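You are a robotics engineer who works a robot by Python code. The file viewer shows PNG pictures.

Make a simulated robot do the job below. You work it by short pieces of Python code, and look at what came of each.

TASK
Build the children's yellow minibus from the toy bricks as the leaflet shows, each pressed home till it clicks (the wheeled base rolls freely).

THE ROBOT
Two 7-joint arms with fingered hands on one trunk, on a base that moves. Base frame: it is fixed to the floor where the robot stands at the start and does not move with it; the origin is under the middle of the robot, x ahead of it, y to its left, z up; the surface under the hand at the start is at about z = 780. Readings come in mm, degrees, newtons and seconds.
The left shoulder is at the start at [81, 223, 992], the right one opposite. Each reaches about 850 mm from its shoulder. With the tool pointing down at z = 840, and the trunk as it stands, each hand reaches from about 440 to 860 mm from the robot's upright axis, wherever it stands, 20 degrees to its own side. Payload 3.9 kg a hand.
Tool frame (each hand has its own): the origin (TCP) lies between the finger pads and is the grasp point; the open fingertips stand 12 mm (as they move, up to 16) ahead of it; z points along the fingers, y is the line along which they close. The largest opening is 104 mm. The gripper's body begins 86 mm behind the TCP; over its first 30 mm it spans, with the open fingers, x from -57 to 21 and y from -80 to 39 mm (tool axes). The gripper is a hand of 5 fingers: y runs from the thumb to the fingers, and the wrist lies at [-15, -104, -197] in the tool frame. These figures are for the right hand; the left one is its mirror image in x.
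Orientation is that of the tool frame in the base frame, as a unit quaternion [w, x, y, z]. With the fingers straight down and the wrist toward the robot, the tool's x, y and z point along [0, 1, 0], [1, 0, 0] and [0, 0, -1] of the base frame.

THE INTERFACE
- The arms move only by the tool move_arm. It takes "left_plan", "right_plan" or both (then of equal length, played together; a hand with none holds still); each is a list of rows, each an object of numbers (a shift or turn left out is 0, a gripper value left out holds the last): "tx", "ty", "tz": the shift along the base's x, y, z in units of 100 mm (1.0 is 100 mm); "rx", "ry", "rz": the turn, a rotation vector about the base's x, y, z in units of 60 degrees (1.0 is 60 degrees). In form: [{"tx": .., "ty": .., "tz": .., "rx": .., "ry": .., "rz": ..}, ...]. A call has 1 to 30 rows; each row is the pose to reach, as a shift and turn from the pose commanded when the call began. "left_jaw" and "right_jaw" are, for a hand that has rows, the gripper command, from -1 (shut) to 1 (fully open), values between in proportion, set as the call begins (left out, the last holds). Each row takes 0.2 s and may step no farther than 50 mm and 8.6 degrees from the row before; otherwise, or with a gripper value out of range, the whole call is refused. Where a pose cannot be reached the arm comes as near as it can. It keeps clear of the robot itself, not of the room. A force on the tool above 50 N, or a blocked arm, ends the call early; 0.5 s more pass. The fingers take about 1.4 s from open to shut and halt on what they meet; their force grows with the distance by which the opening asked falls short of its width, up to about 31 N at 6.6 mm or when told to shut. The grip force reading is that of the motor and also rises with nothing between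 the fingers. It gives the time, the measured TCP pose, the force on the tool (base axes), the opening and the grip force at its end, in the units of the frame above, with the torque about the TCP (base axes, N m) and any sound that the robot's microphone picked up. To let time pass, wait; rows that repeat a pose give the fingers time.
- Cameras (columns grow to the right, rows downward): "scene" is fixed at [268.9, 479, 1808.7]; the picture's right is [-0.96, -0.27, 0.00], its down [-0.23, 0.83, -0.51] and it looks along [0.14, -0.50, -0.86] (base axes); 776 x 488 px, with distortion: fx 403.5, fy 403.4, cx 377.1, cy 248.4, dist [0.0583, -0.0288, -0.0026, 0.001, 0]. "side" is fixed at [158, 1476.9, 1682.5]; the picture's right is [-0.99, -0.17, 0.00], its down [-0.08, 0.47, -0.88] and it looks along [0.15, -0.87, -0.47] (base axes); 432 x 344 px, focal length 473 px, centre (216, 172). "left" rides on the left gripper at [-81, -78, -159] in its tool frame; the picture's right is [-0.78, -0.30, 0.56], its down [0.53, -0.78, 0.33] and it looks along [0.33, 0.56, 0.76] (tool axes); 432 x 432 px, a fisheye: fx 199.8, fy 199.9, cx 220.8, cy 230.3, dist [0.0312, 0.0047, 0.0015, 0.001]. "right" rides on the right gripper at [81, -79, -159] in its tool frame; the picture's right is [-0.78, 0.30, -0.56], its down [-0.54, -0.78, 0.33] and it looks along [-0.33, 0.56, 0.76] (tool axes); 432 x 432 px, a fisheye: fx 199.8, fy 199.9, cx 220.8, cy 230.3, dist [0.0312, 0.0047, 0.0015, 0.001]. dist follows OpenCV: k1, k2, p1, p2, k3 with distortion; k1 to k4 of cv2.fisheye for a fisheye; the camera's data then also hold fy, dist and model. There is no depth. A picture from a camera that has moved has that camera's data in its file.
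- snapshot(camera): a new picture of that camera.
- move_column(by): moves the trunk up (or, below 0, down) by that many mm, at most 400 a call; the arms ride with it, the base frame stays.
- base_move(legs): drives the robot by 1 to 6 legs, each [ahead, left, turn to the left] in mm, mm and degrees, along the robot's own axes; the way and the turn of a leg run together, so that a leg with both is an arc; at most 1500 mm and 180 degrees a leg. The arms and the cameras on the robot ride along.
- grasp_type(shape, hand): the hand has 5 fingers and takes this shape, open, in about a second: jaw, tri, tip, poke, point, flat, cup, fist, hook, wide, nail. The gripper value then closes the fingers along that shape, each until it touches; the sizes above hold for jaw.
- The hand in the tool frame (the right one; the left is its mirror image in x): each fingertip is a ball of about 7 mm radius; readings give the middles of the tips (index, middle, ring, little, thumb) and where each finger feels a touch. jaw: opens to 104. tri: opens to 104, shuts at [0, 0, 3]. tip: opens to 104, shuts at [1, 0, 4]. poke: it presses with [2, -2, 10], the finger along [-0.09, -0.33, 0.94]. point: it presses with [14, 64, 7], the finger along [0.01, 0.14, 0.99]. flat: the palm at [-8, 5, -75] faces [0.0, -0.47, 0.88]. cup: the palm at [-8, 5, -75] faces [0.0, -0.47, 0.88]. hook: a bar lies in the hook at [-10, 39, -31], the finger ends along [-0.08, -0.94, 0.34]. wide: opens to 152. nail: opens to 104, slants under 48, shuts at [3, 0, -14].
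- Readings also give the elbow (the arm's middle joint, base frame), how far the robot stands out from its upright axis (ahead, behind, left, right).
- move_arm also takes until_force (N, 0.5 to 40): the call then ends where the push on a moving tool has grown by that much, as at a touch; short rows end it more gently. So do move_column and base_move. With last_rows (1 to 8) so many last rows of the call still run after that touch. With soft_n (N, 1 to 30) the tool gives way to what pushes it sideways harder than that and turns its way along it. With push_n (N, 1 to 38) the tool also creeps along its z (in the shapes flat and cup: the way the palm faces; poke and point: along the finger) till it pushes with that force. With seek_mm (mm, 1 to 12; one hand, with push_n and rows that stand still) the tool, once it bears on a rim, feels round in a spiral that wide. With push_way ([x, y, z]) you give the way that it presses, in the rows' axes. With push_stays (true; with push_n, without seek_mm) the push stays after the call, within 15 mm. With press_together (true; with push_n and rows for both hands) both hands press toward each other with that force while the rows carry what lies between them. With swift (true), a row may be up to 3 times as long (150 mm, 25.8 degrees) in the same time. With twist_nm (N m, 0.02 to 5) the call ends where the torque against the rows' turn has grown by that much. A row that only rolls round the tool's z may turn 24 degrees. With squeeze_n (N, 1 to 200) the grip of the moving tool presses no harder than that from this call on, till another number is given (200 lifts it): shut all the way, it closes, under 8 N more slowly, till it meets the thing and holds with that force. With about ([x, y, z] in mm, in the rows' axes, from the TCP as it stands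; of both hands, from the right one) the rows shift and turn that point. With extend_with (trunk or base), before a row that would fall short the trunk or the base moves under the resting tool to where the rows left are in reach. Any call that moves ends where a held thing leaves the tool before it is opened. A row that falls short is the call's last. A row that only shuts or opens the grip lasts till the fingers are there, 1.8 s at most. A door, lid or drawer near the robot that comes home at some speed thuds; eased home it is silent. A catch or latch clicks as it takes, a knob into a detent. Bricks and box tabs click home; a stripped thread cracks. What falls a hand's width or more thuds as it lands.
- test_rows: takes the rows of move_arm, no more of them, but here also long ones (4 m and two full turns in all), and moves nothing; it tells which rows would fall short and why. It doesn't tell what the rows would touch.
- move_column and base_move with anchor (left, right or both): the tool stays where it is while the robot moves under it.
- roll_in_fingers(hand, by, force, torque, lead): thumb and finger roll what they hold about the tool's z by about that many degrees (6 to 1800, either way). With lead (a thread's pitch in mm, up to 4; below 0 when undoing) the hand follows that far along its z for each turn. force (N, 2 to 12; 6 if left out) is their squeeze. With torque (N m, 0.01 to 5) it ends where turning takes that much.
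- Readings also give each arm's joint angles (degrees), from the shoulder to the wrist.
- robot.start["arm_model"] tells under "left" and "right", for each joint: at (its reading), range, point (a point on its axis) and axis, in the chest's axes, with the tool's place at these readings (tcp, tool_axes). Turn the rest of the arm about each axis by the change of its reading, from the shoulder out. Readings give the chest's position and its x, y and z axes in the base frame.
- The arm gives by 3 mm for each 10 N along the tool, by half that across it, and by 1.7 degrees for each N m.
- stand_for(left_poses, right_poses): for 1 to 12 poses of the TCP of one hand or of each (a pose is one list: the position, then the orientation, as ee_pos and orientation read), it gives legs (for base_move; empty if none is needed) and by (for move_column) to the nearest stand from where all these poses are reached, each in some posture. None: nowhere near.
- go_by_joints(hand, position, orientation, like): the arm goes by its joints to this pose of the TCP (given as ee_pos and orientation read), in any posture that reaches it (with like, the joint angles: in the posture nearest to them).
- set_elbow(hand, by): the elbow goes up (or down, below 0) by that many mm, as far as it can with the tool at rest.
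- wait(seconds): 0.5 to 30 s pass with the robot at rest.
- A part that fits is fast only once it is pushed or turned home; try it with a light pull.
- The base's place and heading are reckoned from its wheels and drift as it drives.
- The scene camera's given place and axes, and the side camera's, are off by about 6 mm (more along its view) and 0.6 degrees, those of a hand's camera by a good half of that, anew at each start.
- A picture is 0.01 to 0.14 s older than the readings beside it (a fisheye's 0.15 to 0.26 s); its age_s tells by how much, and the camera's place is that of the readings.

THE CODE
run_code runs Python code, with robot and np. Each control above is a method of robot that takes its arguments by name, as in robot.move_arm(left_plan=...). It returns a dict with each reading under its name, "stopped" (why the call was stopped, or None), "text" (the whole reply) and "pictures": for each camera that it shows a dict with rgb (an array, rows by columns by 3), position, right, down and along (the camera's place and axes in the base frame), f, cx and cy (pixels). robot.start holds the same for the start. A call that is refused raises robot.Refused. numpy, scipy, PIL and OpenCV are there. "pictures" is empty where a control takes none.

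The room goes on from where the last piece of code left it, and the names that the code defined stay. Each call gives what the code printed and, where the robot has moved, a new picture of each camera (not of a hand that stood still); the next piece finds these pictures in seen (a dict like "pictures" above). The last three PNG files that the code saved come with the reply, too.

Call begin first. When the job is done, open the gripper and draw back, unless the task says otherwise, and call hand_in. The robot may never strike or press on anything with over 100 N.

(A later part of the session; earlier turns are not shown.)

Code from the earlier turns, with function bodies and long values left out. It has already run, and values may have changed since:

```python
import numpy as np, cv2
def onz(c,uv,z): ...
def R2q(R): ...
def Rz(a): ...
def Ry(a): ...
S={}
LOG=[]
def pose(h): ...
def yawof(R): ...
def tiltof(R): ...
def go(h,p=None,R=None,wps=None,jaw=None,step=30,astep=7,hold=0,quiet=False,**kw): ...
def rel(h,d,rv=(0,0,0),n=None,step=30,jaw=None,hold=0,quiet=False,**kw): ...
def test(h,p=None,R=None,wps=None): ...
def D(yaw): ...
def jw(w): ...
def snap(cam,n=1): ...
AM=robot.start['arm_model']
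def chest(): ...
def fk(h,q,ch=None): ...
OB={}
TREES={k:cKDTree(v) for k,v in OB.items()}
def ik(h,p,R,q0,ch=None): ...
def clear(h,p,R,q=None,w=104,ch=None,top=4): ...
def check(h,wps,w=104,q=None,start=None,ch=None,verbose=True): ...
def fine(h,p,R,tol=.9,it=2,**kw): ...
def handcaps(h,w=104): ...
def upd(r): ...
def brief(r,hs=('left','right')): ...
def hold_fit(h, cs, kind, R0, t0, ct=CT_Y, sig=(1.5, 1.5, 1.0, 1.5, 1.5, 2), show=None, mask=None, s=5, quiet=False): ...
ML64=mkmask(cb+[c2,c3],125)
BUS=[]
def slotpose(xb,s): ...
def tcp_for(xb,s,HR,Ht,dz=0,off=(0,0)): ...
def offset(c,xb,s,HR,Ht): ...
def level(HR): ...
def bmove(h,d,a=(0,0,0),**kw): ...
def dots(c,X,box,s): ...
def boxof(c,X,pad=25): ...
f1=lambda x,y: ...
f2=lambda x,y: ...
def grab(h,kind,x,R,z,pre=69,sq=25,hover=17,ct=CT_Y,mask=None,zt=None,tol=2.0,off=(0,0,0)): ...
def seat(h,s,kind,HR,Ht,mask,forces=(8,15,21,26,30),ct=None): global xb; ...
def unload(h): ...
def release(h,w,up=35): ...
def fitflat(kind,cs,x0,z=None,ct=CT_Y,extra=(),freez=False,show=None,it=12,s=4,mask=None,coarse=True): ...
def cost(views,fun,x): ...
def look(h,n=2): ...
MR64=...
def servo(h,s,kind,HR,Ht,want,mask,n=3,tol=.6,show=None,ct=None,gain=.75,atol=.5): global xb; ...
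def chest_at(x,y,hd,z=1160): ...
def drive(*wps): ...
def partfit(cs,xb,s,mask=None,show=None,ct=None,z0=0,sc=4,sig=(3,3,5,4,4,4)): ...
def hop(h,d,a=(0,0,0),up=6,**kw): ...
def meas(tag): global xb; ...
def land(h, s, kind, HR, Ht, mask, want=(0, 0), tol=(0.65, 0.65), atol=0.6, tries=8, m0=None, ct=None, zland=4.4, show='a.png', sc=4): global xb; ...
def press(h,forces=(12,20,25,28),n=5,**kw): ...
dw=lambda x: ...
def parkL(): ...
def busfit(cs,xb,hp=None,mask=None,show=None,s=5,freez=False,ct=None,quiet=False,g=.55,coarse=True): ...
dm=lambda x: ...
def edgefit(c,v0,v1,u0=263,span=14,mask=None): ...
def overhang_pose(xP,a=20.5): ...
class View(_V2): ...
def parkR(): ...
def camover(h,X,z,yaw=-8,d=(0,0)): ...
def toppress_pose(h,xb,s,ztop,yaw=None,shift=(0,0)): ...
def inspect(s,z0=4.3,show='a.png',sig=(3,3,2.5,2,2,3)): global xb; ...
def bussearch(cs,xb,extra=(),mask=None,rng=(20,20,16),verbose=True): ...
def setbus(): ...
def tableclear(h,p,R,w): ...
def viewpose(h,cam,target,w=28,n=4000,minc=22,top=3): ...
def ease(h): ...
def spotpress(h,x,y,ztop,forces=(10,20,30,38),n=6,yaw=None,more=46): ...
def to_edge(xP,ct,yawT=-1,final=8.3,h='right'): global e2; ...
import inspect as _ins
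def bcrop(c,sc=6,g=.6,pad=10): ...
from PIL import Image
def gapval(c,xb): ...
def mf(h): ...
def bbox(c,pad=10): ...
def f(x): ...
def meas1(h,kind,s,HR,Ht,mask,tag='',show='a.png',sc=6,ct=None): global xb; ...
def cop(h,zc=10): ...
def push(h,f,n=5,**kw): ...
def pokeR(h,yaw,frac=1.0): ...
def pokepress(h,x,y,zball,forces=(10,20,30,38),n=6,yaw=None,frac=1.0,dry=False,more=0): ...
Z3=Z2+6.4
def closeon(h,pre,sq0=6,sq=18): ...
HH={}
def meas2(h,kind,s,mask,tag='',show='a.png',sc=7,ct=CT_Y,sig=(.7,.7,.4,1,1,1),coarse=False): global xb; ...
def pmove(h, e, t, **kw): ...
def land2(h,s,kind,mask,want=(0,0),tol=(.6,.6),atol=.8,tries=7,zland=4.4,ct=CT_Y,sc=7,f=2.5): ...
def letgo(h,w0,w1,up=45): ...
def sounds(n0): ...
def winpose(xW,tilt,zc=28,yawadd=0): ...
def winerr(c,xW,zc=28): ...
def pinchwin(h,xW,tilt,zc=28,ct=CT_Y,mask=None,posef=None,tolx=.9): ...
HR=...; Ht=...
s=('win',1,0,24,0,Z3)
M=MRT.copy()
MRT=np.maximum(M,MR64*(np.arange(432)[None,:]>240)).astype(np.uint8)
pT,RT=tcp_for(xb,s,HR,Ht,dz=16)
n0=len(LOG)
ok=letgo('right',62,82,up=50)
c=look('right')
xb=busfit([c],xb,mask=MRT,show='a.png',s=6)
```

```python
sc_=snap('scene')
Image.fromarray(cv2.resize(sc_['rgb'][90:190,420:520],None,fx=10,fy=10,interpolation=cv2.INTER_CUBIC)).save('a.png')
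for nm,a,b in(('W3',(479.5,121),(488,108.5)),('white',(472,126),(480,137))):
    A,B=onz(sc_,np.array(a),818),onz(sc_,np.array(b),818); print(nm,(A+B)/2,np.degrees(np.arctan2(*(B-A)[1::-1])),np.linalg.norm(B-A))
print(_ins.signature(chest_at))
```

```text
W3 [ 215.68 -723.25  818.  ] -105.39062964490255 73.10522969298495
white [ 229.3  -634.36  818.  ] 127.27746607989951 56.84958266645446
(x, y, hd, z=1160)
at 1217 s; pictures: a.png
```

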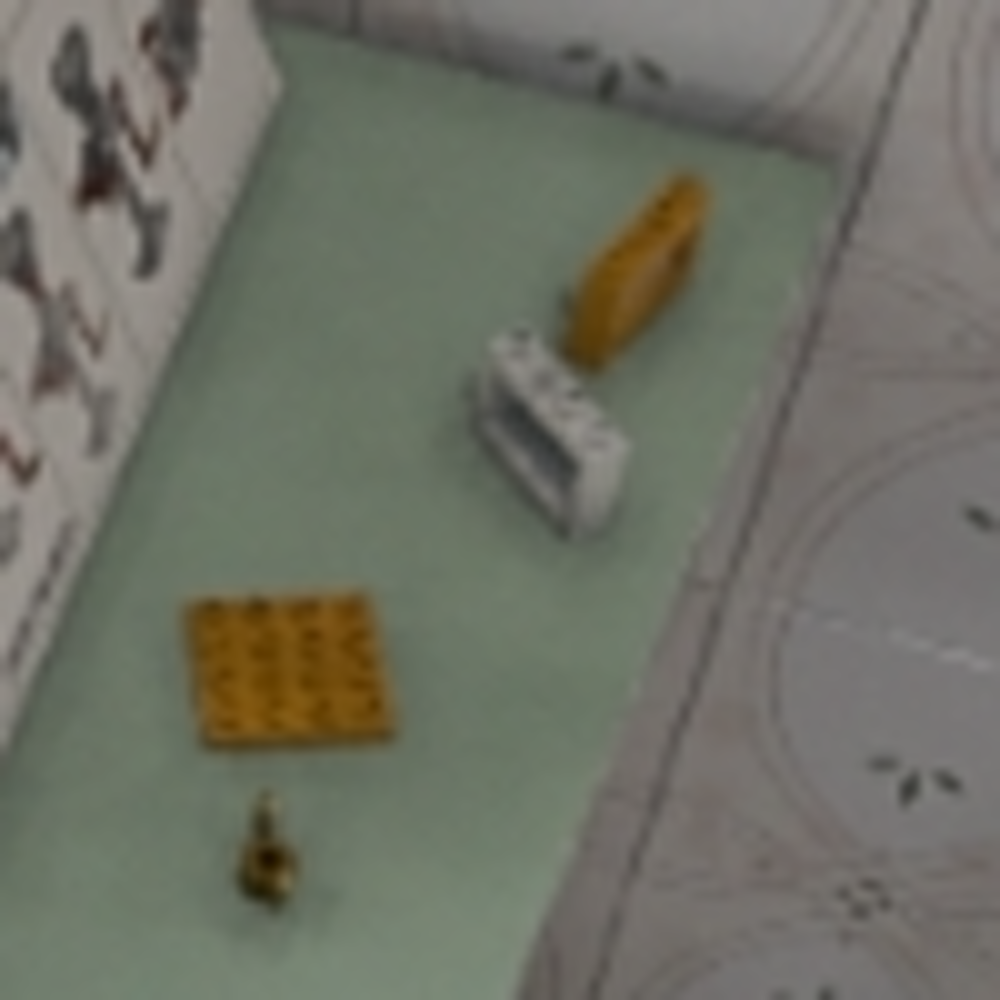

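```python
xWh=np.array([230,-640,-52.]); xW3=np.array([213,-728,-104.])
rg=np.array(AM['right']['range'])
q0=np.array([62,60,-78,80,40,-65,70.])
for st in[(-40,0,-8),(-60,-60,-8),(-60,-40,-25),(-100,-80,-30),(-100,-120,-40),(-60,-100,-45),(-150,-150,-45)]:
    ch=chest_at(*st); print(st)
    for x in(xWh,xW3):
        pg,Rg=winpose(x,8)
        check('right',[(pg+[0,0,100],Rg),(pg,Rg)],w=80,q=q0,start=(pg+[0,30,150],Rg),ch=ch)
```

```text
(-40, 0, -8)
to [ 230.85 -640.99  911.02] err 0 q [66, 99, -76, 109, 52, -64, 65] el [-118, -542, 1178] [('millleaf', ('idx', 139)), ('rwall', ('lit', 148)), ('nut2', ('thumb', 187))]
to [ 230.85 -640.99  811.02] err 0 q [58, 92, -85, 103, 40, -53, 78] el [-87, -548, 1157] [('millleaf', ('idx', 91)), ('nut2', ('cam', 135)), ('rwall', ('lit', 147))]
to [ 212.75 -729.28  911.02] err 0 q [68, 84, -71, 80, 52, -93, 91] el [-40, -550, 1142] [('rwall', ('idx', 50)), ('millleaf', ('cam', 145)), ('nut2', ('thumb', 247))]
to [ 212.75 -729.28  811.02] err 0 q [59, 79, -77, 74, 52, -80, 98] el [-20, -547, 1116] [('rwall', ('idx', 50)), ('millleaf', ('cam', 94)), ('nut2', ('wrist', 214))]
(-60, -60, -8)
to [ 230.85 -640.99  911.02] err 0 q [66, 94, -74, 116, 48, -74, 73] el [-116, -607, 1167] [('millleaf', ('idx', 139)), ('rwall', ('upper', 144)), ('nut2', ('thumb', 187))]
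to [ 230.85 -640.99  811.02] err 0 q [58, 88, -83, 110, 36, -63, 85] el [-88, -610, 1144] [('millleaf', ('idx', 91)), ('nut2', ('cam', 135)), ('rwall', ('upper', 143))]
to [ 212.75 -729.28  911.02] err 0 q [68, 82, -71, 90, 52, -100, 100] el [-51, -610, 1138] [('rwall', ('idx', 50)), ('millleaf', ('cam', 145)), ('nut2', ('thumb', 247))]
to [ 212.75 -729.28  811.02] err 0 q [59, 77, -76, 84, 51, -88, 107] el [-33, -606, 1113] [('rwall', ('idx', 50)), ('millleaf', ('cam', 94)), ('nut2', ('wrist', 214))]
(-60, -40, -25)
to [ 230.85 -640.99  911.02] err 0 q [73, 66, -73, 101, 46, -78, 62] el [-126, -575, 1113] [('millleaf', ('idx', 139)), ('rwall', ('lit', 148)), ('nut2', ('thumb', 187))]
to [ 230.85 -640.99  811.02] err 0 q [63, 63, -78, 95, 37, -68, 69] el [-117, -569, 1080] [('millleaf', ('idx', 91)), ('nut2', ('cam', 135)), ('rwall', ('lit', 147))]
to [ 212.75 -729.28  911.02] err 0 q [77, 52, -73, 69, 43, -100, 88] el [-45, -563, 1106] [('rwall', ('idx', 50)), ('millleaf', ('cam', 145)), ('nut2', ('thumb', 247))]
to [ 212.75 -729.28  811.02] err 0 q [68, 48, -75, 62, 41, -89, 93] el [-36, -551, 1067] [('rwall', ('idx', 50)), ('millleaf', ('cam', 94)), ('nut2', ('wrist', 214))]
(-100, -80, -30)
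to [ 230.85 -640.99  911.02] err 0 q [77, 50, -76, 95, 43, -83, 64] el [-123, -599, 1101] [('millleaf', ('idx', 139)), ('rwall', ('lit', 148)), ('nut2', ('thumb', 187))]
to [ 230.85 -640.99  811.02] err 0 q [68, 48, -80, 89, 35, -73, 69] el [-119, -589, 1062] [('millleaf', ('idx', 91)), ('nut2', ('cam', 135)), ('rwall', ('lit', 147))]
to [ 212.75 -729.28  911.02] err 0 q [80, 37, -75, 61, 41, -102, 90] el [-47, -574, 1104] [('rwall', ('idx', 50)), ('millleaf', ('cam', 145)), ('nut2', ('thumb', 247))]
to [ 212.75 -729.28  811.02] err 0 q [72, 33, -77, 53, 39, -91, 93] el [-39, -558, 1061] [('rwall', ('idx', 50)), ('millleaf', ('cam', 94)), ('nut2', ('wrist', 214))]
(-100, -120, -40)
to [ 230.85 -640.99  911.02] err 0 q [79, 34, -79, 90, 42, -85, 65] el [-121, -610, 1095] [('millleaf', ('idx', 139)), ('rwall', ('upper', 141)), ('nut2', ('thumb', 187))]
to [ 230.85 -640.99  811.02] err 0 q [70, 32, -83, 84, 34, -75, 69] el [-120, -597, 1051] [('millleaf', ('idx', 91)), ('nut2', ('cam', 135)), ('rwall', ('upper', 146))]
to [ 212.75 -729.28  911.02] err 0 q [82, 20, -77, 55, 40, -102, 90] el [-48, -576, 1104] [('rwall', ('idx', 50)), ('millleaf', ('cam', 145)), ('nut2', ('thumb', 247))]
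to [ 212.75 -729.28  811.02] err 0 q [74, 16, -79, 46, 37, -91, 93] el [-39, -557, 1060] [('rwall', ('idx', 50)), ('millleaf', ('cam', 94)), ('nut2', ('wrist', 214))]
(-60, -100, -45)
to [ 230.85 -640.99  911.02] err 0 q [79, 34, -79, 91, 43, -82, 61] el [-124, -586, 1096] [('millleaf', ('idx', 139)), ('rwall', ('lit', 148)), ('nut2', ('thumb', 187))]
to [ 230.85 -640.99  811.02] err 0 q [70, 32, -83, 85, 34, -73, 65] el [-123, -574, 1051] [('millleaf', ('idx', 91)), ('nut2', ('cam', 135)), ('rwall', ('lit', 147))]
to [ 212.75 -729.28  911.02] err 0 q [82, 19, -77, 55, 40, -100, 87] el [-44, -557, 1105] [('rwall', ('idx', 50)), ('millleaf', ('cam', 145)), ('nut2', ('thumb', 247))]
to [ 212.75 -729.28  811.02] err 0 q [74, 16, -80, 47, 37, -89, 90] el [-34, -538, 1060] [('rwall', ('idx', 50)), ('millleaf', ('cam', 94)), ('nut2', ('wrist', 214))]
(-150, -150, -45)
to [ 230.85 -640.99  911.02] err 0 q [81, 17, -81, 76, 41, -83, 63] el [-123, -599, 1097] [('millleaf', ('idx', 139)), ('rwall', ('lit', 148)), ('nut2', ('thumb', 187))]
to [ 230.85 -640.99  811.02] err 0 q [73, 15, -85, 70, 35, -74, 67] el [-122, -584, 1051] [('millleaf', ('idx', 91)), ('nut2', ('cam', 135)), ('rwall', ('lit', 147))]
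to [ 212.75 -729.28  911.02] err 0 q [86, -3, -79, 25, 39, -93, 84] el [-33, -524, 1121] [('rwall', ('idx', 50)), ('millleaf', ('cam', 145)), ('nut2', ('thumb', 247))]
to [ 212.75 -729.28  811.02] err 6 q [78, -11, -79, 7, 36, -78, 84] el [-13, -481, 1081] [('rwall', ('idx', 50)), ('millleaf', ('cam', 94)), ('nut2', ('fore', 214))]
at 1217 s; pictures: none, as the robot has not moved
```

```python
go('right',wps=[((380,380,980),D(60)@Ry(-8)),((290,250,1040),D(30)),((260,130,1080),D(0))],step=30,quiet=True)
r=drive((-45,0,-8))
pg,Rg=winpose(xWh,8)
wps=[((240,-450,1020),D(-30)),(pg+[-25,15,110],Rg)]
check('right',wps,w=80); t=test('right',wps=wps); print(t)
if 'every row' in t:
    go('right',*wps[0],step=25,jaw=jw(80),quiet=True); v1=look('right')
    go('right',*wps[1],step=20,quiet=True); v2=look('right')
    xW3=fitflat('win',[v2],xW3,mask=MRT,show='a.png',s=9)
    xWh=fitflat('win',[v2],xWh,mask=MRT,ct=None,show='b.png',s=9)
```

```text
L [ 294.   305.4 1113.2] yaw -20.8 tilt 0.1 F [0.8, 0.4, -0.9] T [-0.01, 0.0, -0.03] w 59.1 gf 0.1 q [49, 122, -29, 135, 112, -54, 15] el [-59, 508, 1299] 
R [ 265.2 -261.1 1082.5] yaw -0.0 tilt 0.3 F [0.7, -0.7, -0.3] T [-0.02, 0.0, -0.01] w 82.6 gf 0.1 q [100, 68, -71, 142, 79, -88, 65] el [42, -546, 1198] 
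[-41.5, -5.4, -8.3]
to [ 240. -450. 1020.] err 0 q [91, 97, -79, 136, 65, -79, 63] el [-125, -550, 1180] [('hopper', ('idx', 178)), ('nut2', ('idx', 195)), ('millleaf', ('idx', 197))]
to [ 205.85 -625.99  921.02] err 0 q [82, 101, -92, 114, 49, -67, 67] el [-145, -545, 1183] [('rwall', ('lit', 160)), ('millleaf', ('idx', 167)), ('nut2', ('idx', 178))]
every row is in reach
right fingertips at the last pose, as now bent (base frame): [[236.0, -664.0, 916.0], [203.0, -624.0, 969.0], [189.0, -631.0, 979.0], [181.0, -636.0, 986.0], [176.0, -588.0, 917.0]]
win [ 220.81 -737.89 -111.44] sd [0.43 0.83 0.85] rms 0.86
win [ 238.39 -652.05  -48.63] sd [0.09 0.14 0.25] rms 2.11
at 1230 s; pictures: scene, right, left, side, a.png, b.png
```

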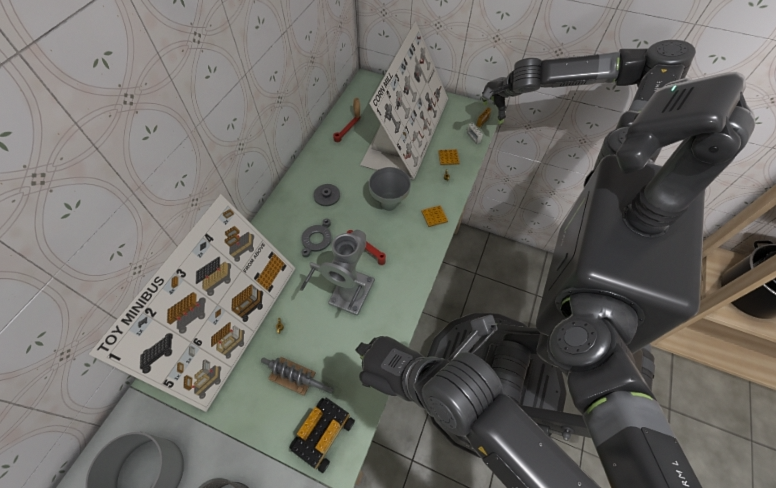

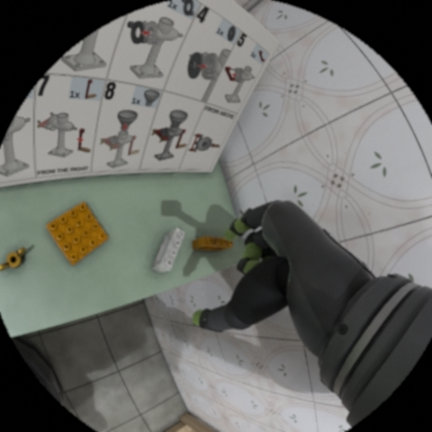

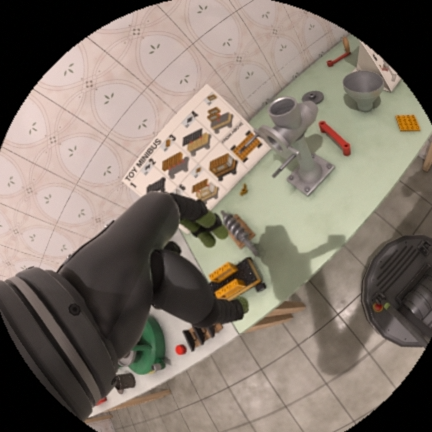

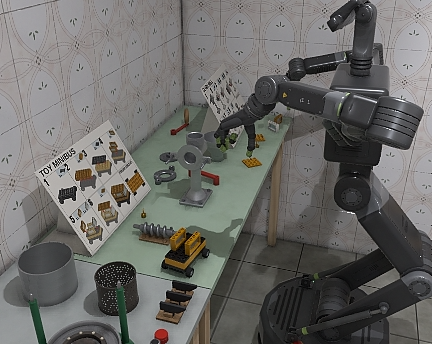

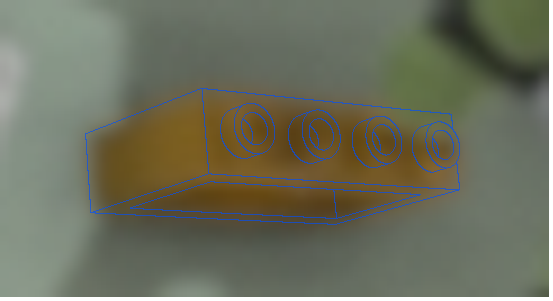

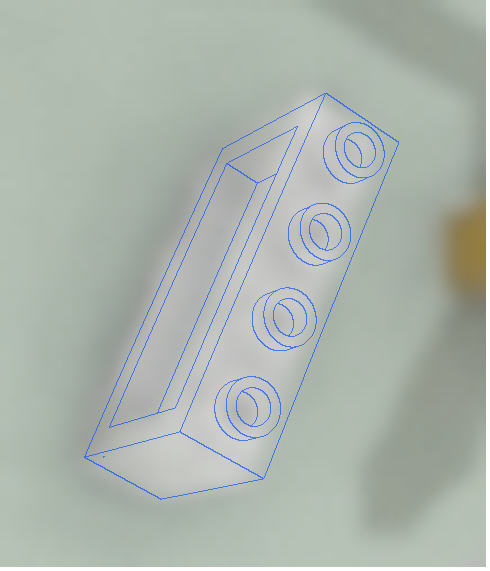

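```python
CT_W=np.array([[2.5,-2.5,0],[0,-2.5,2.5],[.25,.3,.2]],np.float32)
print(fitflat('win',[v2],xWh,mask=MRT,ct=CT_W), fitflat('win',[v1,v2],xWh,mask=MRT,ct=CT_W))
xWh=fitflat('win',[v2],xWh,mask=MRT,ct=CT_W)
pg,Rg=winpose(xWh,8)
go('right',pg+[0,0,48],Rg,step=12,until_force=4,quiet=True)
v3=look('right'); xWh=fitflat('win',[v3],xWh,mask=MRT,ct=CT_W,show='b.png',s=9)
xWh,v4=pinchwin('right',xWh,8,ct=CT_W,mask=MRT)
```

```text
win [ 238.96 -648.25  -48.24] sd [0.19 0.22 0.43] rms 1.58
win [ 239.01 -648.29  -48.27] sd [0.19 0.22 0.43] rms 1.43
[ 238.96 -648.25  -48.24] [ 239.01 -648.29  -48.27]
win [ 238.96 -648.25  -48.24] sd [0.19 0.22 0.43] rms 1.58
win [ 237.9  -648.63  -47.89] sd [0.14 0.18 0.36] rms 1.55
R [ 238.1 -650.2  813. ] yaw -48.2 tilt 8.3 F [0.7, 0.0, -0.9] T [-0.02, -0.01, 0.02] w 79.1 gf 0.1 q [72, 89, -101, 99, 39, -50, 76] el [-80, -560, 1164] 
win [ 238.32 -649.07  -47.36] sd [0.17 0.21 0.37] rms 1.44
grip point in tool [ 1.79 -0.56  4.78] yaw err 0.72
win [ 238.25 -647.97  -47.36] sd [0.18 0.22 0.41] rms 1.30
grip point in tool [ 0.62 -1.67  3.33] yaw err 0.72
at 1240 s; pictures: scene, right, side, b.png, a.png
```

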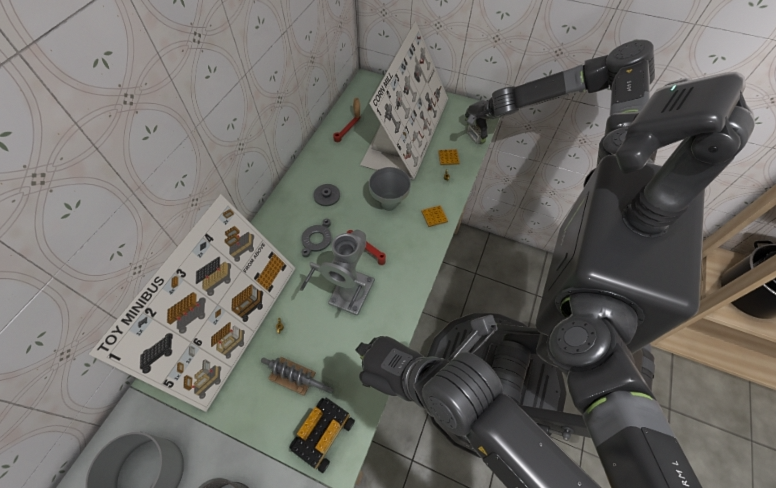

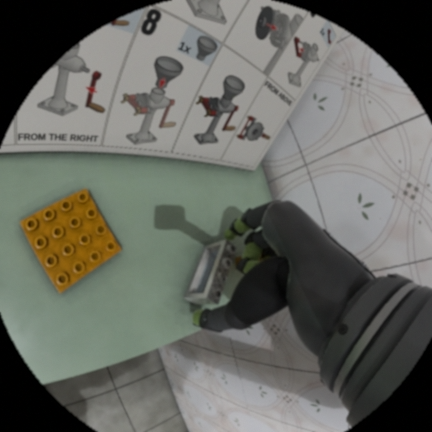

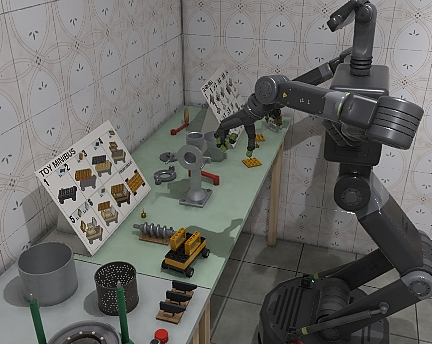

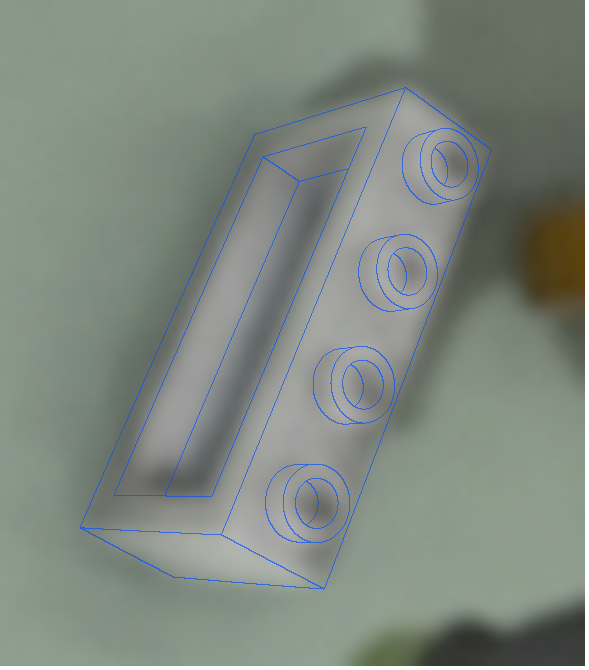

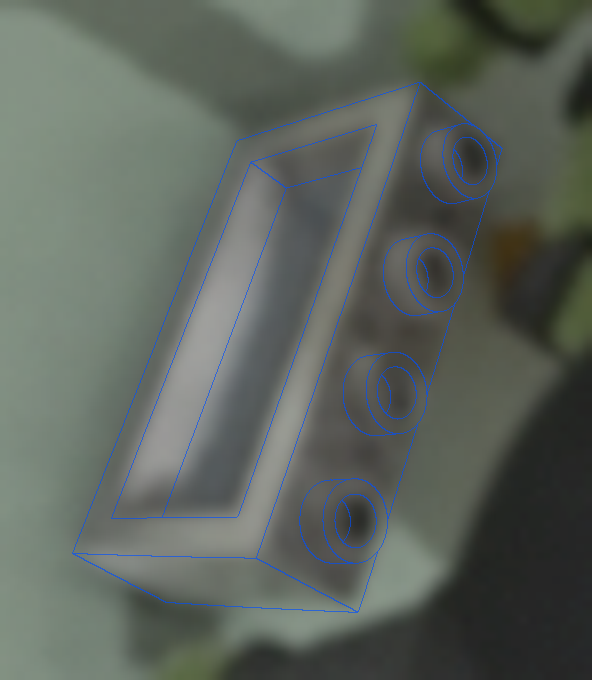

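```python
closeon('right',70,sq0=5,sq=14)
R0=v4['R'].T@Rz(xWh[2]); t0=v4['R'].T@(np.r_[xWh[:2],779.7]-v4['tcp']); print(t0,R0[:,2]*57.3)
v5=look('right'); HR,Ht=hold_fit('right',[v5],'win',R0,t0,mask=MRT,ct=CT_W)
r=rel('right',(0,0,12),n=5,until_force=4); r=rel('right',(0,10,70),n=6)
v6=look('right'); HR,Ht=hold_fit('right',[v6],'win',HR,Ht,mask=MRT,ct=CT_W,show='a.png',s=9,sig=(1,1,.7,1.5,1.5,1.5))
T=Ry(-8)
if 54<S['right_grip_width']<62:
    go('right',wps=[((250,-480,990),D(-35)@T),((270,-270,1060),D(-10)@T)],step=22,astep=5)
    r=drive((-54,385,-8))
```

```text
R [ 239.  -649.4  812. ] yaw -48.2 tilt 8.3 F [-0.11, 0.39, 0.01] T [0.03, 0.01, -0.04] w 62.1 gf 5.3 q [72, 89, -101, 99, 39, -50, 76] el [-78, -557, 1165] touch [[-0.3, 29.8, 4.0], None, None, None, [-0.2, -34.4, 3.3]]
R [ 239.  -649.4  811.9] yaw -48.2 tilt 8.3 F [0.23, -0.02, -0.04] T [0.0, -0.02, 0.01] w 57.9 gf 13.6 q [72, 89, -101, 99, 39, -50, 76] el [-78, -557, 1165] touch [[-0.9, 29.9, 4.1], None, None, None, [1.1, -33.5, 2.8]]
[[-1.2, 33.5, 4.0], [-8.5, -2.6, -57.5], [-24.6, -4.2, -64.8], [-37.4, -5.7, -69.9], [1.5, -38.9, 3.3]]
[ 4.64 -1.62 31.04] [ -8.23  -0.11 -56.71]
in hand t [ 4.97 -3.01 31.11] up [ -8.94  -0.17 -56.6 ] x axis angle 90.14 sd [0.38 0.51 0.69 0.76 0.51 0.47] rms 1.23
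R [ 238.  -650.3  823.8] yaw -48.2 tilt 8.3 F [0.0, -0.5, -1.0] T [0.0, -0.03, 0.0] w 58.5 gf 13.8 q [73, 90, -100, 100, 41, -51, 74] el [-87, -556, 1165] touch [[0.2, 29.7, 4.1], None, None, None, [0.4, -34.1, 3.4]]
R [ 239.2 -641.7  893. ] yaw -48.2 tilt 8.3 F [-0.8, -0.3, -0.2] T [0.02, -0.01, 0.0] w 58.5 gf 14.1 q [77, 95, -92, 106, 48, -61, 65] el [-110, -554, 1178] touch [[0.1, 30.4, 4.1], None, None, None, [0.1, -34.0, 3.0]]
in hand t [ 5.17 -2.9  30.86] up [ -7.51   0.12 -56.81] x axis angle 90.32 sd [0.21 0.3  0.43 0.49 0.28 0.25] rms 1.70
R [ 270.  -268.2 1060.5] yaw -9.6 tilt 8.0 F [-0.6, -0.4, 0.4] T [-0.03, 0.02, -0.02] w 56.8 gf 14.0 q [100, 59, -76, 142, 71, -102, 77] el [90, -526, 1202] touch [[0.1, 30.1, 4.6], None, None, None, [0.8, -33.0, 2.9]]
L [ 268.9  707.4 1114.4] yaw -19.6 tilt 0.3 F [-0.2, 0.2, 0.4] T [0.02, 0.01, 0.01] w 59.1 gf 0.0 q [50, 122, -28, 135, 112, -55, 15] el [-89, 901, 1297] 
R [ 256.9  133.4 1061.3] yaw -8.5 tilt 8.0 F [-0.1, -0.1, 0.1] T [0.0, 0.02, -0.01] w 57.6 gf 13.6 q [100, 59, -76, 142, 71, -102, 77] el [78, -129, 1203] touch [[0.1, 29.4, 4.2], None, None, None, [0.2, -33.9, 3.6]]
[-62.7, 386.0, -6.9]
at 1256 s; pictures: scene, right, left, side, a.png
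```

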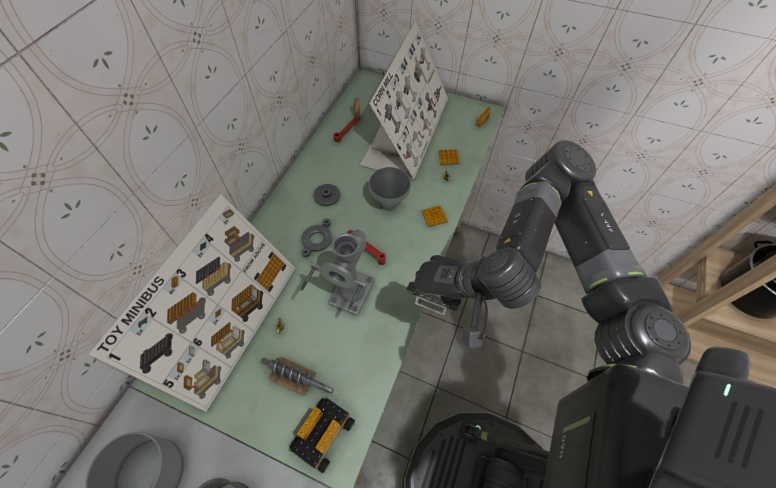

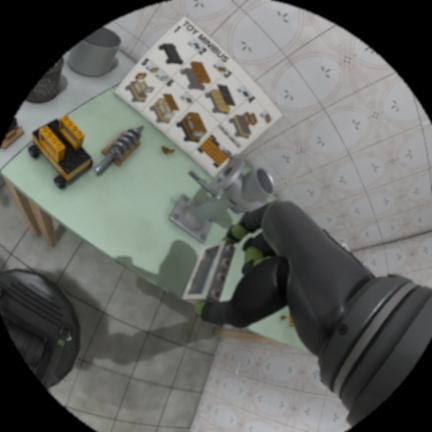

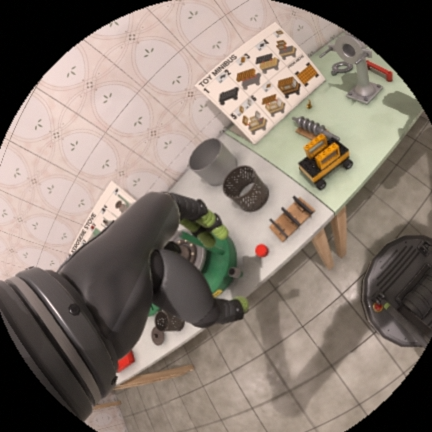

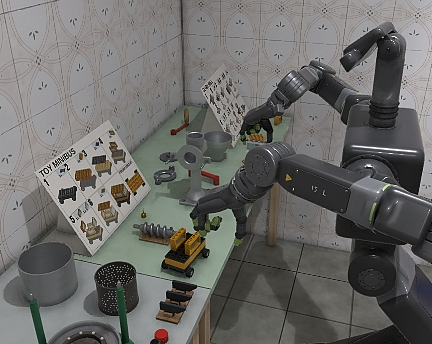

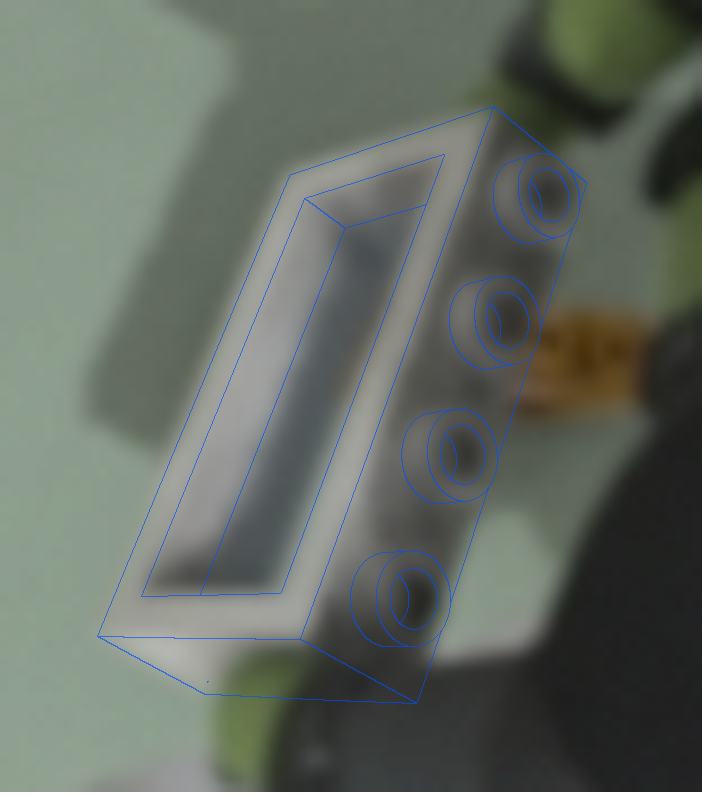

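```python
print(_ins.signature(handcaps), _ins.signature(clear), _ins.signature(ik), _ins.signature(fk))
HH['right']=(HR,Ht)
s=('win',3,-56,0,-90,Z3)
pT,RT=tcp_for(xb,s,HR,Ht); print(pT,yawof(RT),tiltof(RT))
hc=handcaps('right',pT,RT,64); print(type(hc),len(hc),hc[0])
```

```text
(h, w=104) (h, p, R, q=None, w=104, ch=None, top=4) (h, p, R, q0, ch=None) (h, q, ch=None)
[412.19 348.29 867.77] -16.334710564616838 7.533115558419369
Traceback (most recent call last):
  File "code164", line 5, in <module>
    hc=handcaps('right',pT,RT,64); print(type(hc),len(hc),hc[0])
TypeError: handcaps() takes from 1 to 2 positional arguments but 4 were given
at 1256 s; pictures: none, as the robot has not moved
```

```python
for u in handcaps('right',64): print(u)
o=fk('right',S['right_joint angles']); print(type(o),[np.shape(u) for u in o])
print(o)
```

```text
(array([ 9., 39.,  4.]), array([  9. ,  52.5, -55. ]), 9)
(array([-9., 39.,  4.]), array([-10. ,  52.5, -55. ]), 9)
(array([-25.,  -7., -53.]), array([-30.,  35., -55.]), 10)
(array([-37.,  -8., -58.]), array([-48.,  30., -60.]), 10)
(array([  0., -39.,   2.]), array([  0. , -44.5, -40. ]), 10)
(array([  0. , -44.5, -40. ]), array([   0.,  -45., -100.]), 20)
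(array([-17.,  15., -85.]), array([ -15.,  -50., -130.]), 42)
(array([ -15.,  -50., -130.]), array([ -15., -104., -197.]), 50)
(array([  81.,  -79., -159.]), array([  88.,  -92., -178.]), 24)
(array([  81.,  -90., -170.]), array([  20., -100., -190.]), 14)
<class 'tuple'> [(3,), (3, 3), (7, 3), (7, 3)]
(array([ 254.85,  133.31, 1063.46]), array([[ 0.15,  0.99, -0.02],
       [ 0.98, -0.15, -0.14],
       [-0.14,  0.  , -0.99]]), array([[ -63.79,  234.14, 1173.4 ],
       [ -72.36,  165.18, 1173.57],
       [ -33.06,   75.42, 1180.83],
       [  75.49, -126.16, 1205.  ],
       [ 112.7 ,  -37.36, 1227.32],
       [ 152.92,  161.52, 1260.57],
       [ 184.83,  150.49, 1217.14]]), array([[-0.12, -0.99,  0.  ],
       [ 0.14, -0.02, -0.99],
       [ 0.4 , -0.91,  0.07],
       [-0.36, -0.08,  0.93],
       [ 0.2 ,  0.97,  0.16],
       [ 0.75, -0.25,  0.61],
       [ 0.58, -0.2 , -0.79]]))
at 1256 s; pictures: none, as the robot has not moved
```

```python
def armpts(h,p,R,w=64,q=None):
    q,e=ik(h,p,R,S[h+'_joint angles'] if q is None else q); J=fk(h,q)[2]
    caps=[(p+R@a,p+R@b,r) for a,b,r in handcaps(h,w)]+[(J[3],J[5],48),(J[1],J[3],55)]
    P=np.concatenate([np.linspace(a,b,8) for a,b,r in caps]); rr=np.repeat([c_[2] for c_ in caps],8); return P,rr,q,e
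def between(A,B):
    Dm=np.linalg.norm(A[0][:,None]-B[0][None],axis=2)-A[1][:,None]-B[1][None]; i,j=np.unravel_index(Dm.argmin(),Dm.shape); return round(Dm.min()),i//8,j//8
AR=armpts('right',pT,RT); AR2=armpts('right',pT+[0,0,50],RT); print(np.round(AR[2]),AR[3])
def pokepose(h,x,y,zball,yaw,frac):
    R=pokeR(h,yaw,frac); m=1 if h=='left' else -1
    return np.r_[xb[:2],zball]+Rz(xb[2])@[x,y,0]-R@np.array([-2*m,2.7,2.6]),R
ob=OB.pop('bus'); tr=TREES.pop('bus')
for yaw in(-40,-55,-70,-85):
  for frac,roll in((0,0),(1,0),(.5,15)):
    p,R=pokepose('left',48,0,779.7+Z3+7,yaw,frac); R=R@Ry(-roll)
    AL=armpts('left',p,R,w=0)
    print(yaw,frac,roll,np.round(AL[2]),round(AL[3]),between(AR,AL),between(AR2,AL),clear('left',p,R,q=AL[2],w=0,top=2))
OB['bus']=ob; TREES['bus']=tr
```

```text
[ 80.   9. -96.  94.  42. -94.  94.] 0.00275930014489626
-40 0 0 [ 53.  42. -62. 105.  48. -62.  24.] 0 (-25, np.int64(8), np.int64(7)) (-9, np.int64(8), np.int64(7)) [('other', 'thumb2', 59), ('auger', 'idx', 120)]
-40 1 0 [ 33.  47. -48. 110.  41. -40.  21.] 0 (19, np.int64(8), np.int64(7)) (55, np.int64(8), np.int64(7)) [('other', 'thumb2', 45), ('auger', 'idx', 121)]
-40 0.5 15 [ 46.  48. -57. 101.  70. -42.  11.] 0 (-11, np.int64(8), np.int64(8)) (22, np.int64(8), np.int64(8)) [('other', 'thumb2', 43), ('auger', 'idx', 121)]
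-55 0 0 [ 56.  43. -64. 101.  63. -57.   3.] 0 (-14, np.int64(8), np.int64(9)) (11, np.int64(8), np.int64(7)) [('other', 'thumb2', 54), ('auger', 'idx', 120)]
-55 1 0 [ 43.  50. -57. 102.  73. -34. -10.] 0 (34, np.int64(8), np.int64(8)) (68, np.int64(8), np.int64(7)) [('other', 'thumb2', 37), ('press', 'wrist', 121)]
-55 0.5 15 [ 50.  45. -57.  91.  91. -49. -17.] 0 (4, np.int64(8), np.int64(8)) (34, np.int64(8), np.int64(8)) [('other', 'thumb2', 38), ('press', 'fore', 118)]
-70 0 0 [ 58.  42. -64.  94.  77. -58. -20.] 0 (-11, np.int64(8), np.int64(8)) (21, np.int64(8), np.int64(8)) [('other', 'thumb2', 50), ('auger', 'idx', 119)]
-70 1 0 [ 45.  46. -53.  92.  97. -45. -42.] 0 (45, np.int64(8), np.int64(8)) (74, np.int64(0), np.int64(0)) [('other', 'thumb2', 32), ('press', 'fore', 117)]
-70 0.5 15 [ 53.  40. -55.  80. 101. -62. -38.] 0 (24, np.int64(8), np.int64(8)) (49, np.int64(8), np.int64(8)) [('other', 'wrist', 33), ('press', 'fore', 106)]
-85 0 0 [ 59.  39. -63.  87.  88. -64. -42.] 0 (4, np.int64(8), np.int64(8)) (33, np.int64(8), np.int64(8)) [('other', 'thumb2', 49), ('auger', 'ring', 119)]
-85 1 0 [ 48.  40. -50.  80. 107. -62. -61.] 0 (55, np.int64(6), np.int64(6)) (72, np.int64(0), np.int64(6)) [('other', 'wrist', 30), ('press', 'fore', 102)]
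-85 0.5 15 [ 57.  33. -55.  68. 106. -76. -54.] 0 (47, np.int64(8), np.int64(8)) (61, np.int64(0), np.int64(6)) [('other', 'wrist', 26), ('press', 'fore', 107)]
at 1256 s; pictures: none, as the robot has not moved
```

```python
go('left',(400,560,1000),D(-30),step=30,quiet=True)
go('left',np.r_[slotpose(xb,('win',1,45,0,0,Z3))[1][:2],935],D(-20),step=20,quiet=True)
l1=look('left'); xb=bussearch([l1],xb,mask=ML64,rng=(14,14,4)); xb=busfit([l1],xb,mask=ML64,show='a.png',s=5)
r=upd(robot.grasp_type(shape='poke',hand='left'))
def holddown(h,x,y,zball,yaw,f=5,frac=1,top=60):
    p,R=pokepose(h,x,y,zball,yaw,frac)
    wps=[(p+[0,0,top+25],R),(p+[0,0,top],R),(p,R)]; t=test(h,wps=wps); 
    if 'every row' not in t: print(t); return False
    go(h,wps=wps[:2],step=15,astep=6,quiet=True); fine(h,p+[0,0,top-5],R,step=5,it=1)
    r=go(h,p+[0,0,9],R,step=4,quiet=True,until_force=3)
    if r['stopped']: brief(r,[h]); return False
    fine(h,p+[0,0,7],R,step=4,it=2,tol=.9,until_force=3)
    r=rel(h,(0,0,0),n=8,push_n=f,push_way=[0,0,-1],push_stays=True); print('touch at',Rz(xb[2]).T@(pose(h)[0]-p)); return True
print(holddown('left',48,0,779.7+Z3+7,-70,f=6))
```

```text
search [423.45 402.49  73.3 ]
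bus [422.77 402.69  73.47] sd [0.02 0.02 0.03] rms 2.82
left hand would fall short: row 10 (row 10: joint 1, 2 at its end (1 is at the shoulder); short by 25.0 mm and 0.0 degrees; another posture of the arm reaches the last pose; with extend_with the robot looks for a place from which the rows are in reach)
left fingertips at the last pose, as now bent (base frame): [[436.0, 447.0, 842.0], [442.0, 472.0, 881.0], [455.0, 485.0, 886.0], [468.0, 491.0, 890.0], [426.0, 462.0, 882.0]]
False
at 1263 s; pictures: scene, left, side, a.png
```

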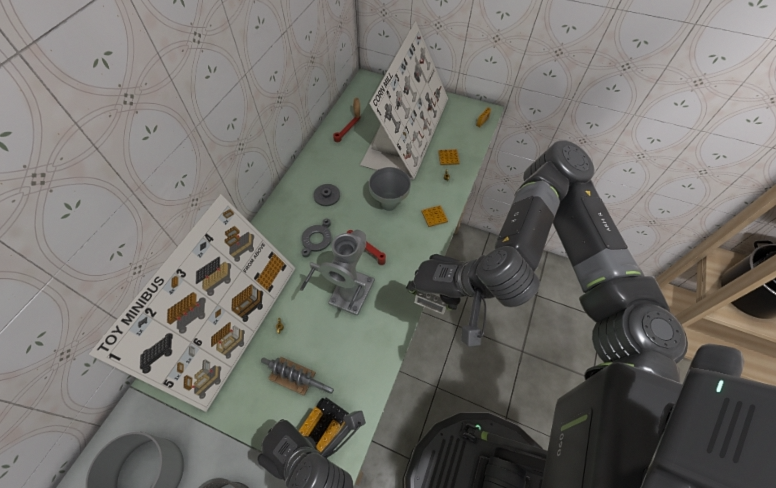

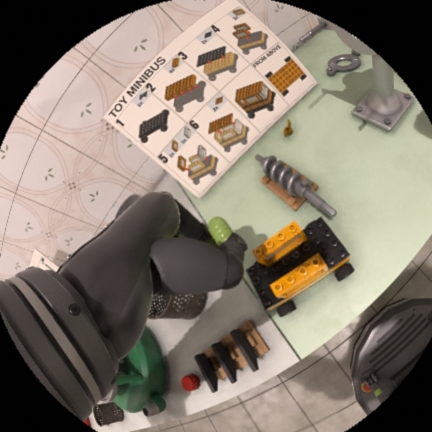

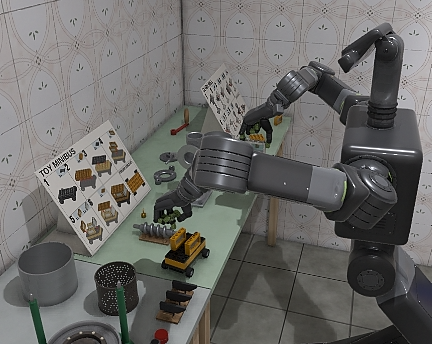

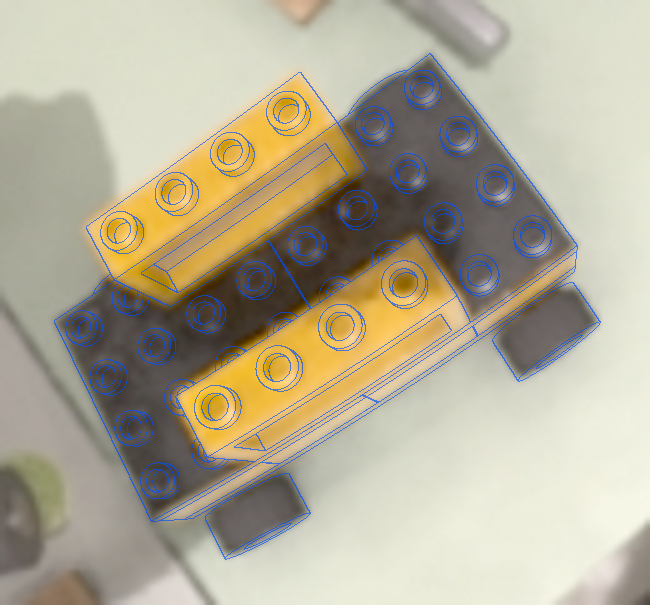

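```python
print(S['left_joint angles'],S['left_elbow'],AM['left']['range'])
for yaw,frac in((-70,1),(-60,1),(-70,.8),(-80,.8)):
    p,R=pokepose('left',48,0,779.7+Z3+7,yaw,frac)
    print(yaw,frac,test('left',wps=[(p+[0,0,85],R),(p+[0,0,60],R),(p+[0,0,30],R),(p,R)])[:230])
```

```text
[-59.6, 146.8, 47.5, 113.2, 59.3, -43.8, 83.0] [259.9, 740.8, 1290.7] [[-66.0, 170.0], [-23.0, 147.0], [-147.0, 147.0], [2.0, 144.0], [-164.0, 164.0], [-115.0, 115.0], [-172.0, 172.0]]
-70 1 left hand would fall short: row 10 (row 10: joint 1, 2 at its end (1 is at the shoulder); short by 25.0 mm and 0.0 degrees; another posture of the arm reaches the last pose; with extend_with the robot looks for a place from which 
-60 1 left hand would fall short: row 9 (row 9: joint 1, 2 at its end (1 is at the shoulder); short by 14.0 mm and 0.0 degrees; another posture of the arm reaches the last pose; with extend_with the robot looks for a place from which th
-70 0.8 left hand would fall short: row 10 (row 10: joint 1, 2 at its end (1 is at the shoulder); short by 20.0 mm and 0.0 degrees; another posture of the arm reaches the last pose; with extend_with the robot looks for a place from which 
-80 0.8 left hand would fall short: row 8, 9, 10, 11 (row 8: joint 1, 5 at its end (1 is at the shoulder); short by 2.0 mm and 7.0 degrees; another posture of the arm reaches the last pose; with extend_with the robot looks for a place fro
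at 1263 s; pictures: scene, side
```

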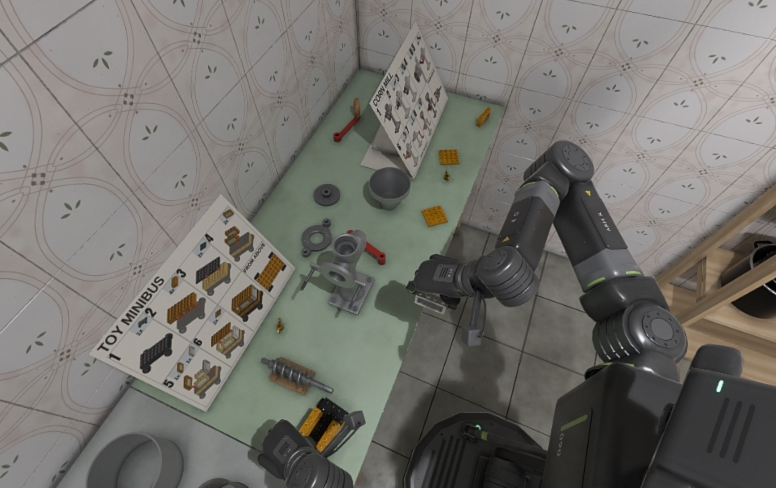

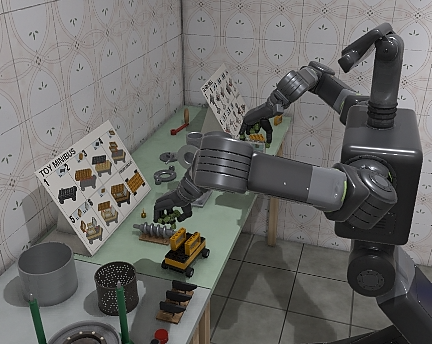

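```python
go('left',(400,520,1000),D(-20),step=20,quiet=True)
r=upd(robot.set_elbow(hand='left',by=-250)); brief(r,['left']); print(r['text'].split('\n')[0][:300])
```

```text
L [ 397.9  519.8 1000.7] yaw -19.7 tilt 0.2 F [-0.6, -0.6, 0.6] T [-0.01, 0.03, 0.0] w 0.0 gf 0.0 q [-65, 122, 69, 126, 66, -62, 63] el [194, 849, 1237] 
   left hand out of reach, approached as far as the arm can: row 1
time_s: 1266.6
at 1267 s; pictures: scene, left, side
```

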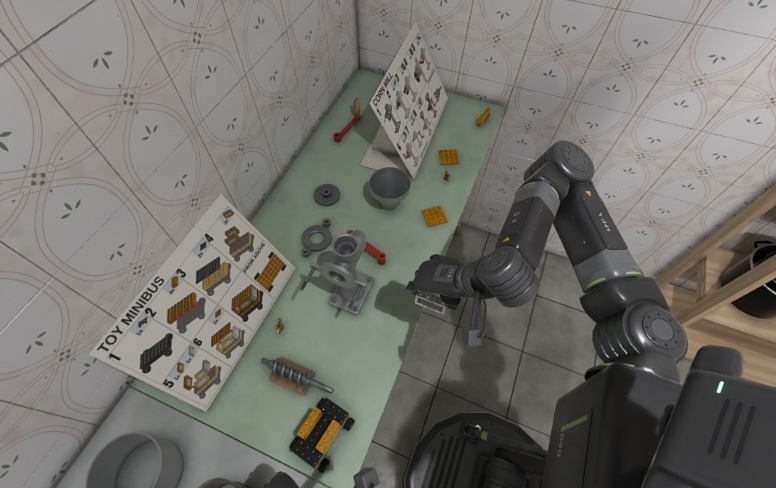

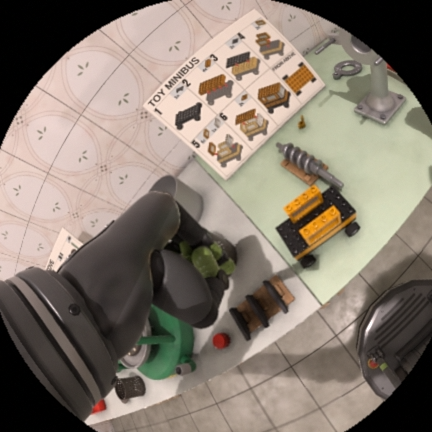

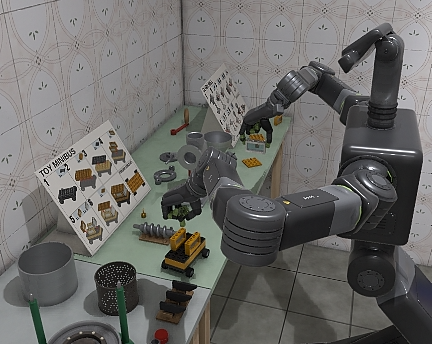

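```python
pA=np.array([330,620,1090.]); RA=D(-20)
qa,e=ik('left',pA,RA,S['left_joint angles']); qb,e2_=ik('left',pA,RA,[59,82,-48,132,68,-72,43]); print(np.round(qa),e,np.round(qb),e2_)
for f_ in np.linspace(0,1,7):
    q=qa+(qb-qa)*f_; p,R,J,_=fk('left',q); print(np.round(p),round(tiltof(R)),np.round(J[3]),clear('left',p,R,q=q,w=0,top=2))
```

```text
[-52.  99.  79. 134.  87. -76.  42.] 0.0018046588469712219 [ 73.  77. -41. 134.  83. -87.  41.] 0.0013967981662290796
[ 330.  620. 1090.] 0 [  83.  918. 1208.] [('press', 'lit', 175), ('other', 'mid', 230)]
[ 328.  652. 1092.] 1 [  58.  925. 1203.] [('press', 'lit', 154), ('other', 'mid', 234)]
[ 324.  671. 1090.] 0 [  44.  929. 1187.] [('press', 'lit', 141), ('other', 'idx', 233)]
[ 323.  673. 1086.] 2 [  43.  930. 1167.] [('press', 'lit', 136), ('other', 'idx', 230)]
[ 324.  662. 1082.] 4 [  57.  927. 1150.] [('press', 'lit', 139), ('other', 'mid', 225)]
[ 327.  641. 1084.] 3 [  81.  920. 1144.] [('press', 'lit', 153), ('other', 'mid', 225)]
[ 330.  620. 1090.] 0 [ 109.  910. 1154.] [('press', 'lit', 175), ('other', 'mid', 230)]
at 1267 s; pictures: none, as the robot has not moved
```

```python
go('left',pA,RA,step=25,quiet=True)
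r=upd(robot.go_by_joints(hand='left',position=list(map(float,pA)),orientation=list(map(float,R2q(RA))),like=list(map(float,qb)))); brief(r,['left'])
if S['left_joint angles'][0]>30:
    go('left',(430,500,960),D(-40),step=25)
    print(holddown('left',48,0,779.7+Z3+7,-70,f=6))
```

```text
L [ 329.3  618.8 1089.5] yaw -20.4 tilt 0.2 F [-1.4, 0.9, 0.2] T [-0.09, -0.01, -0.01] w 0.0 gf 0.1 q [-63, 100, 100, 132, 92, -83, 41] el [102, 912, 1173]
at 1273 s; pictures: scene, left, side
```

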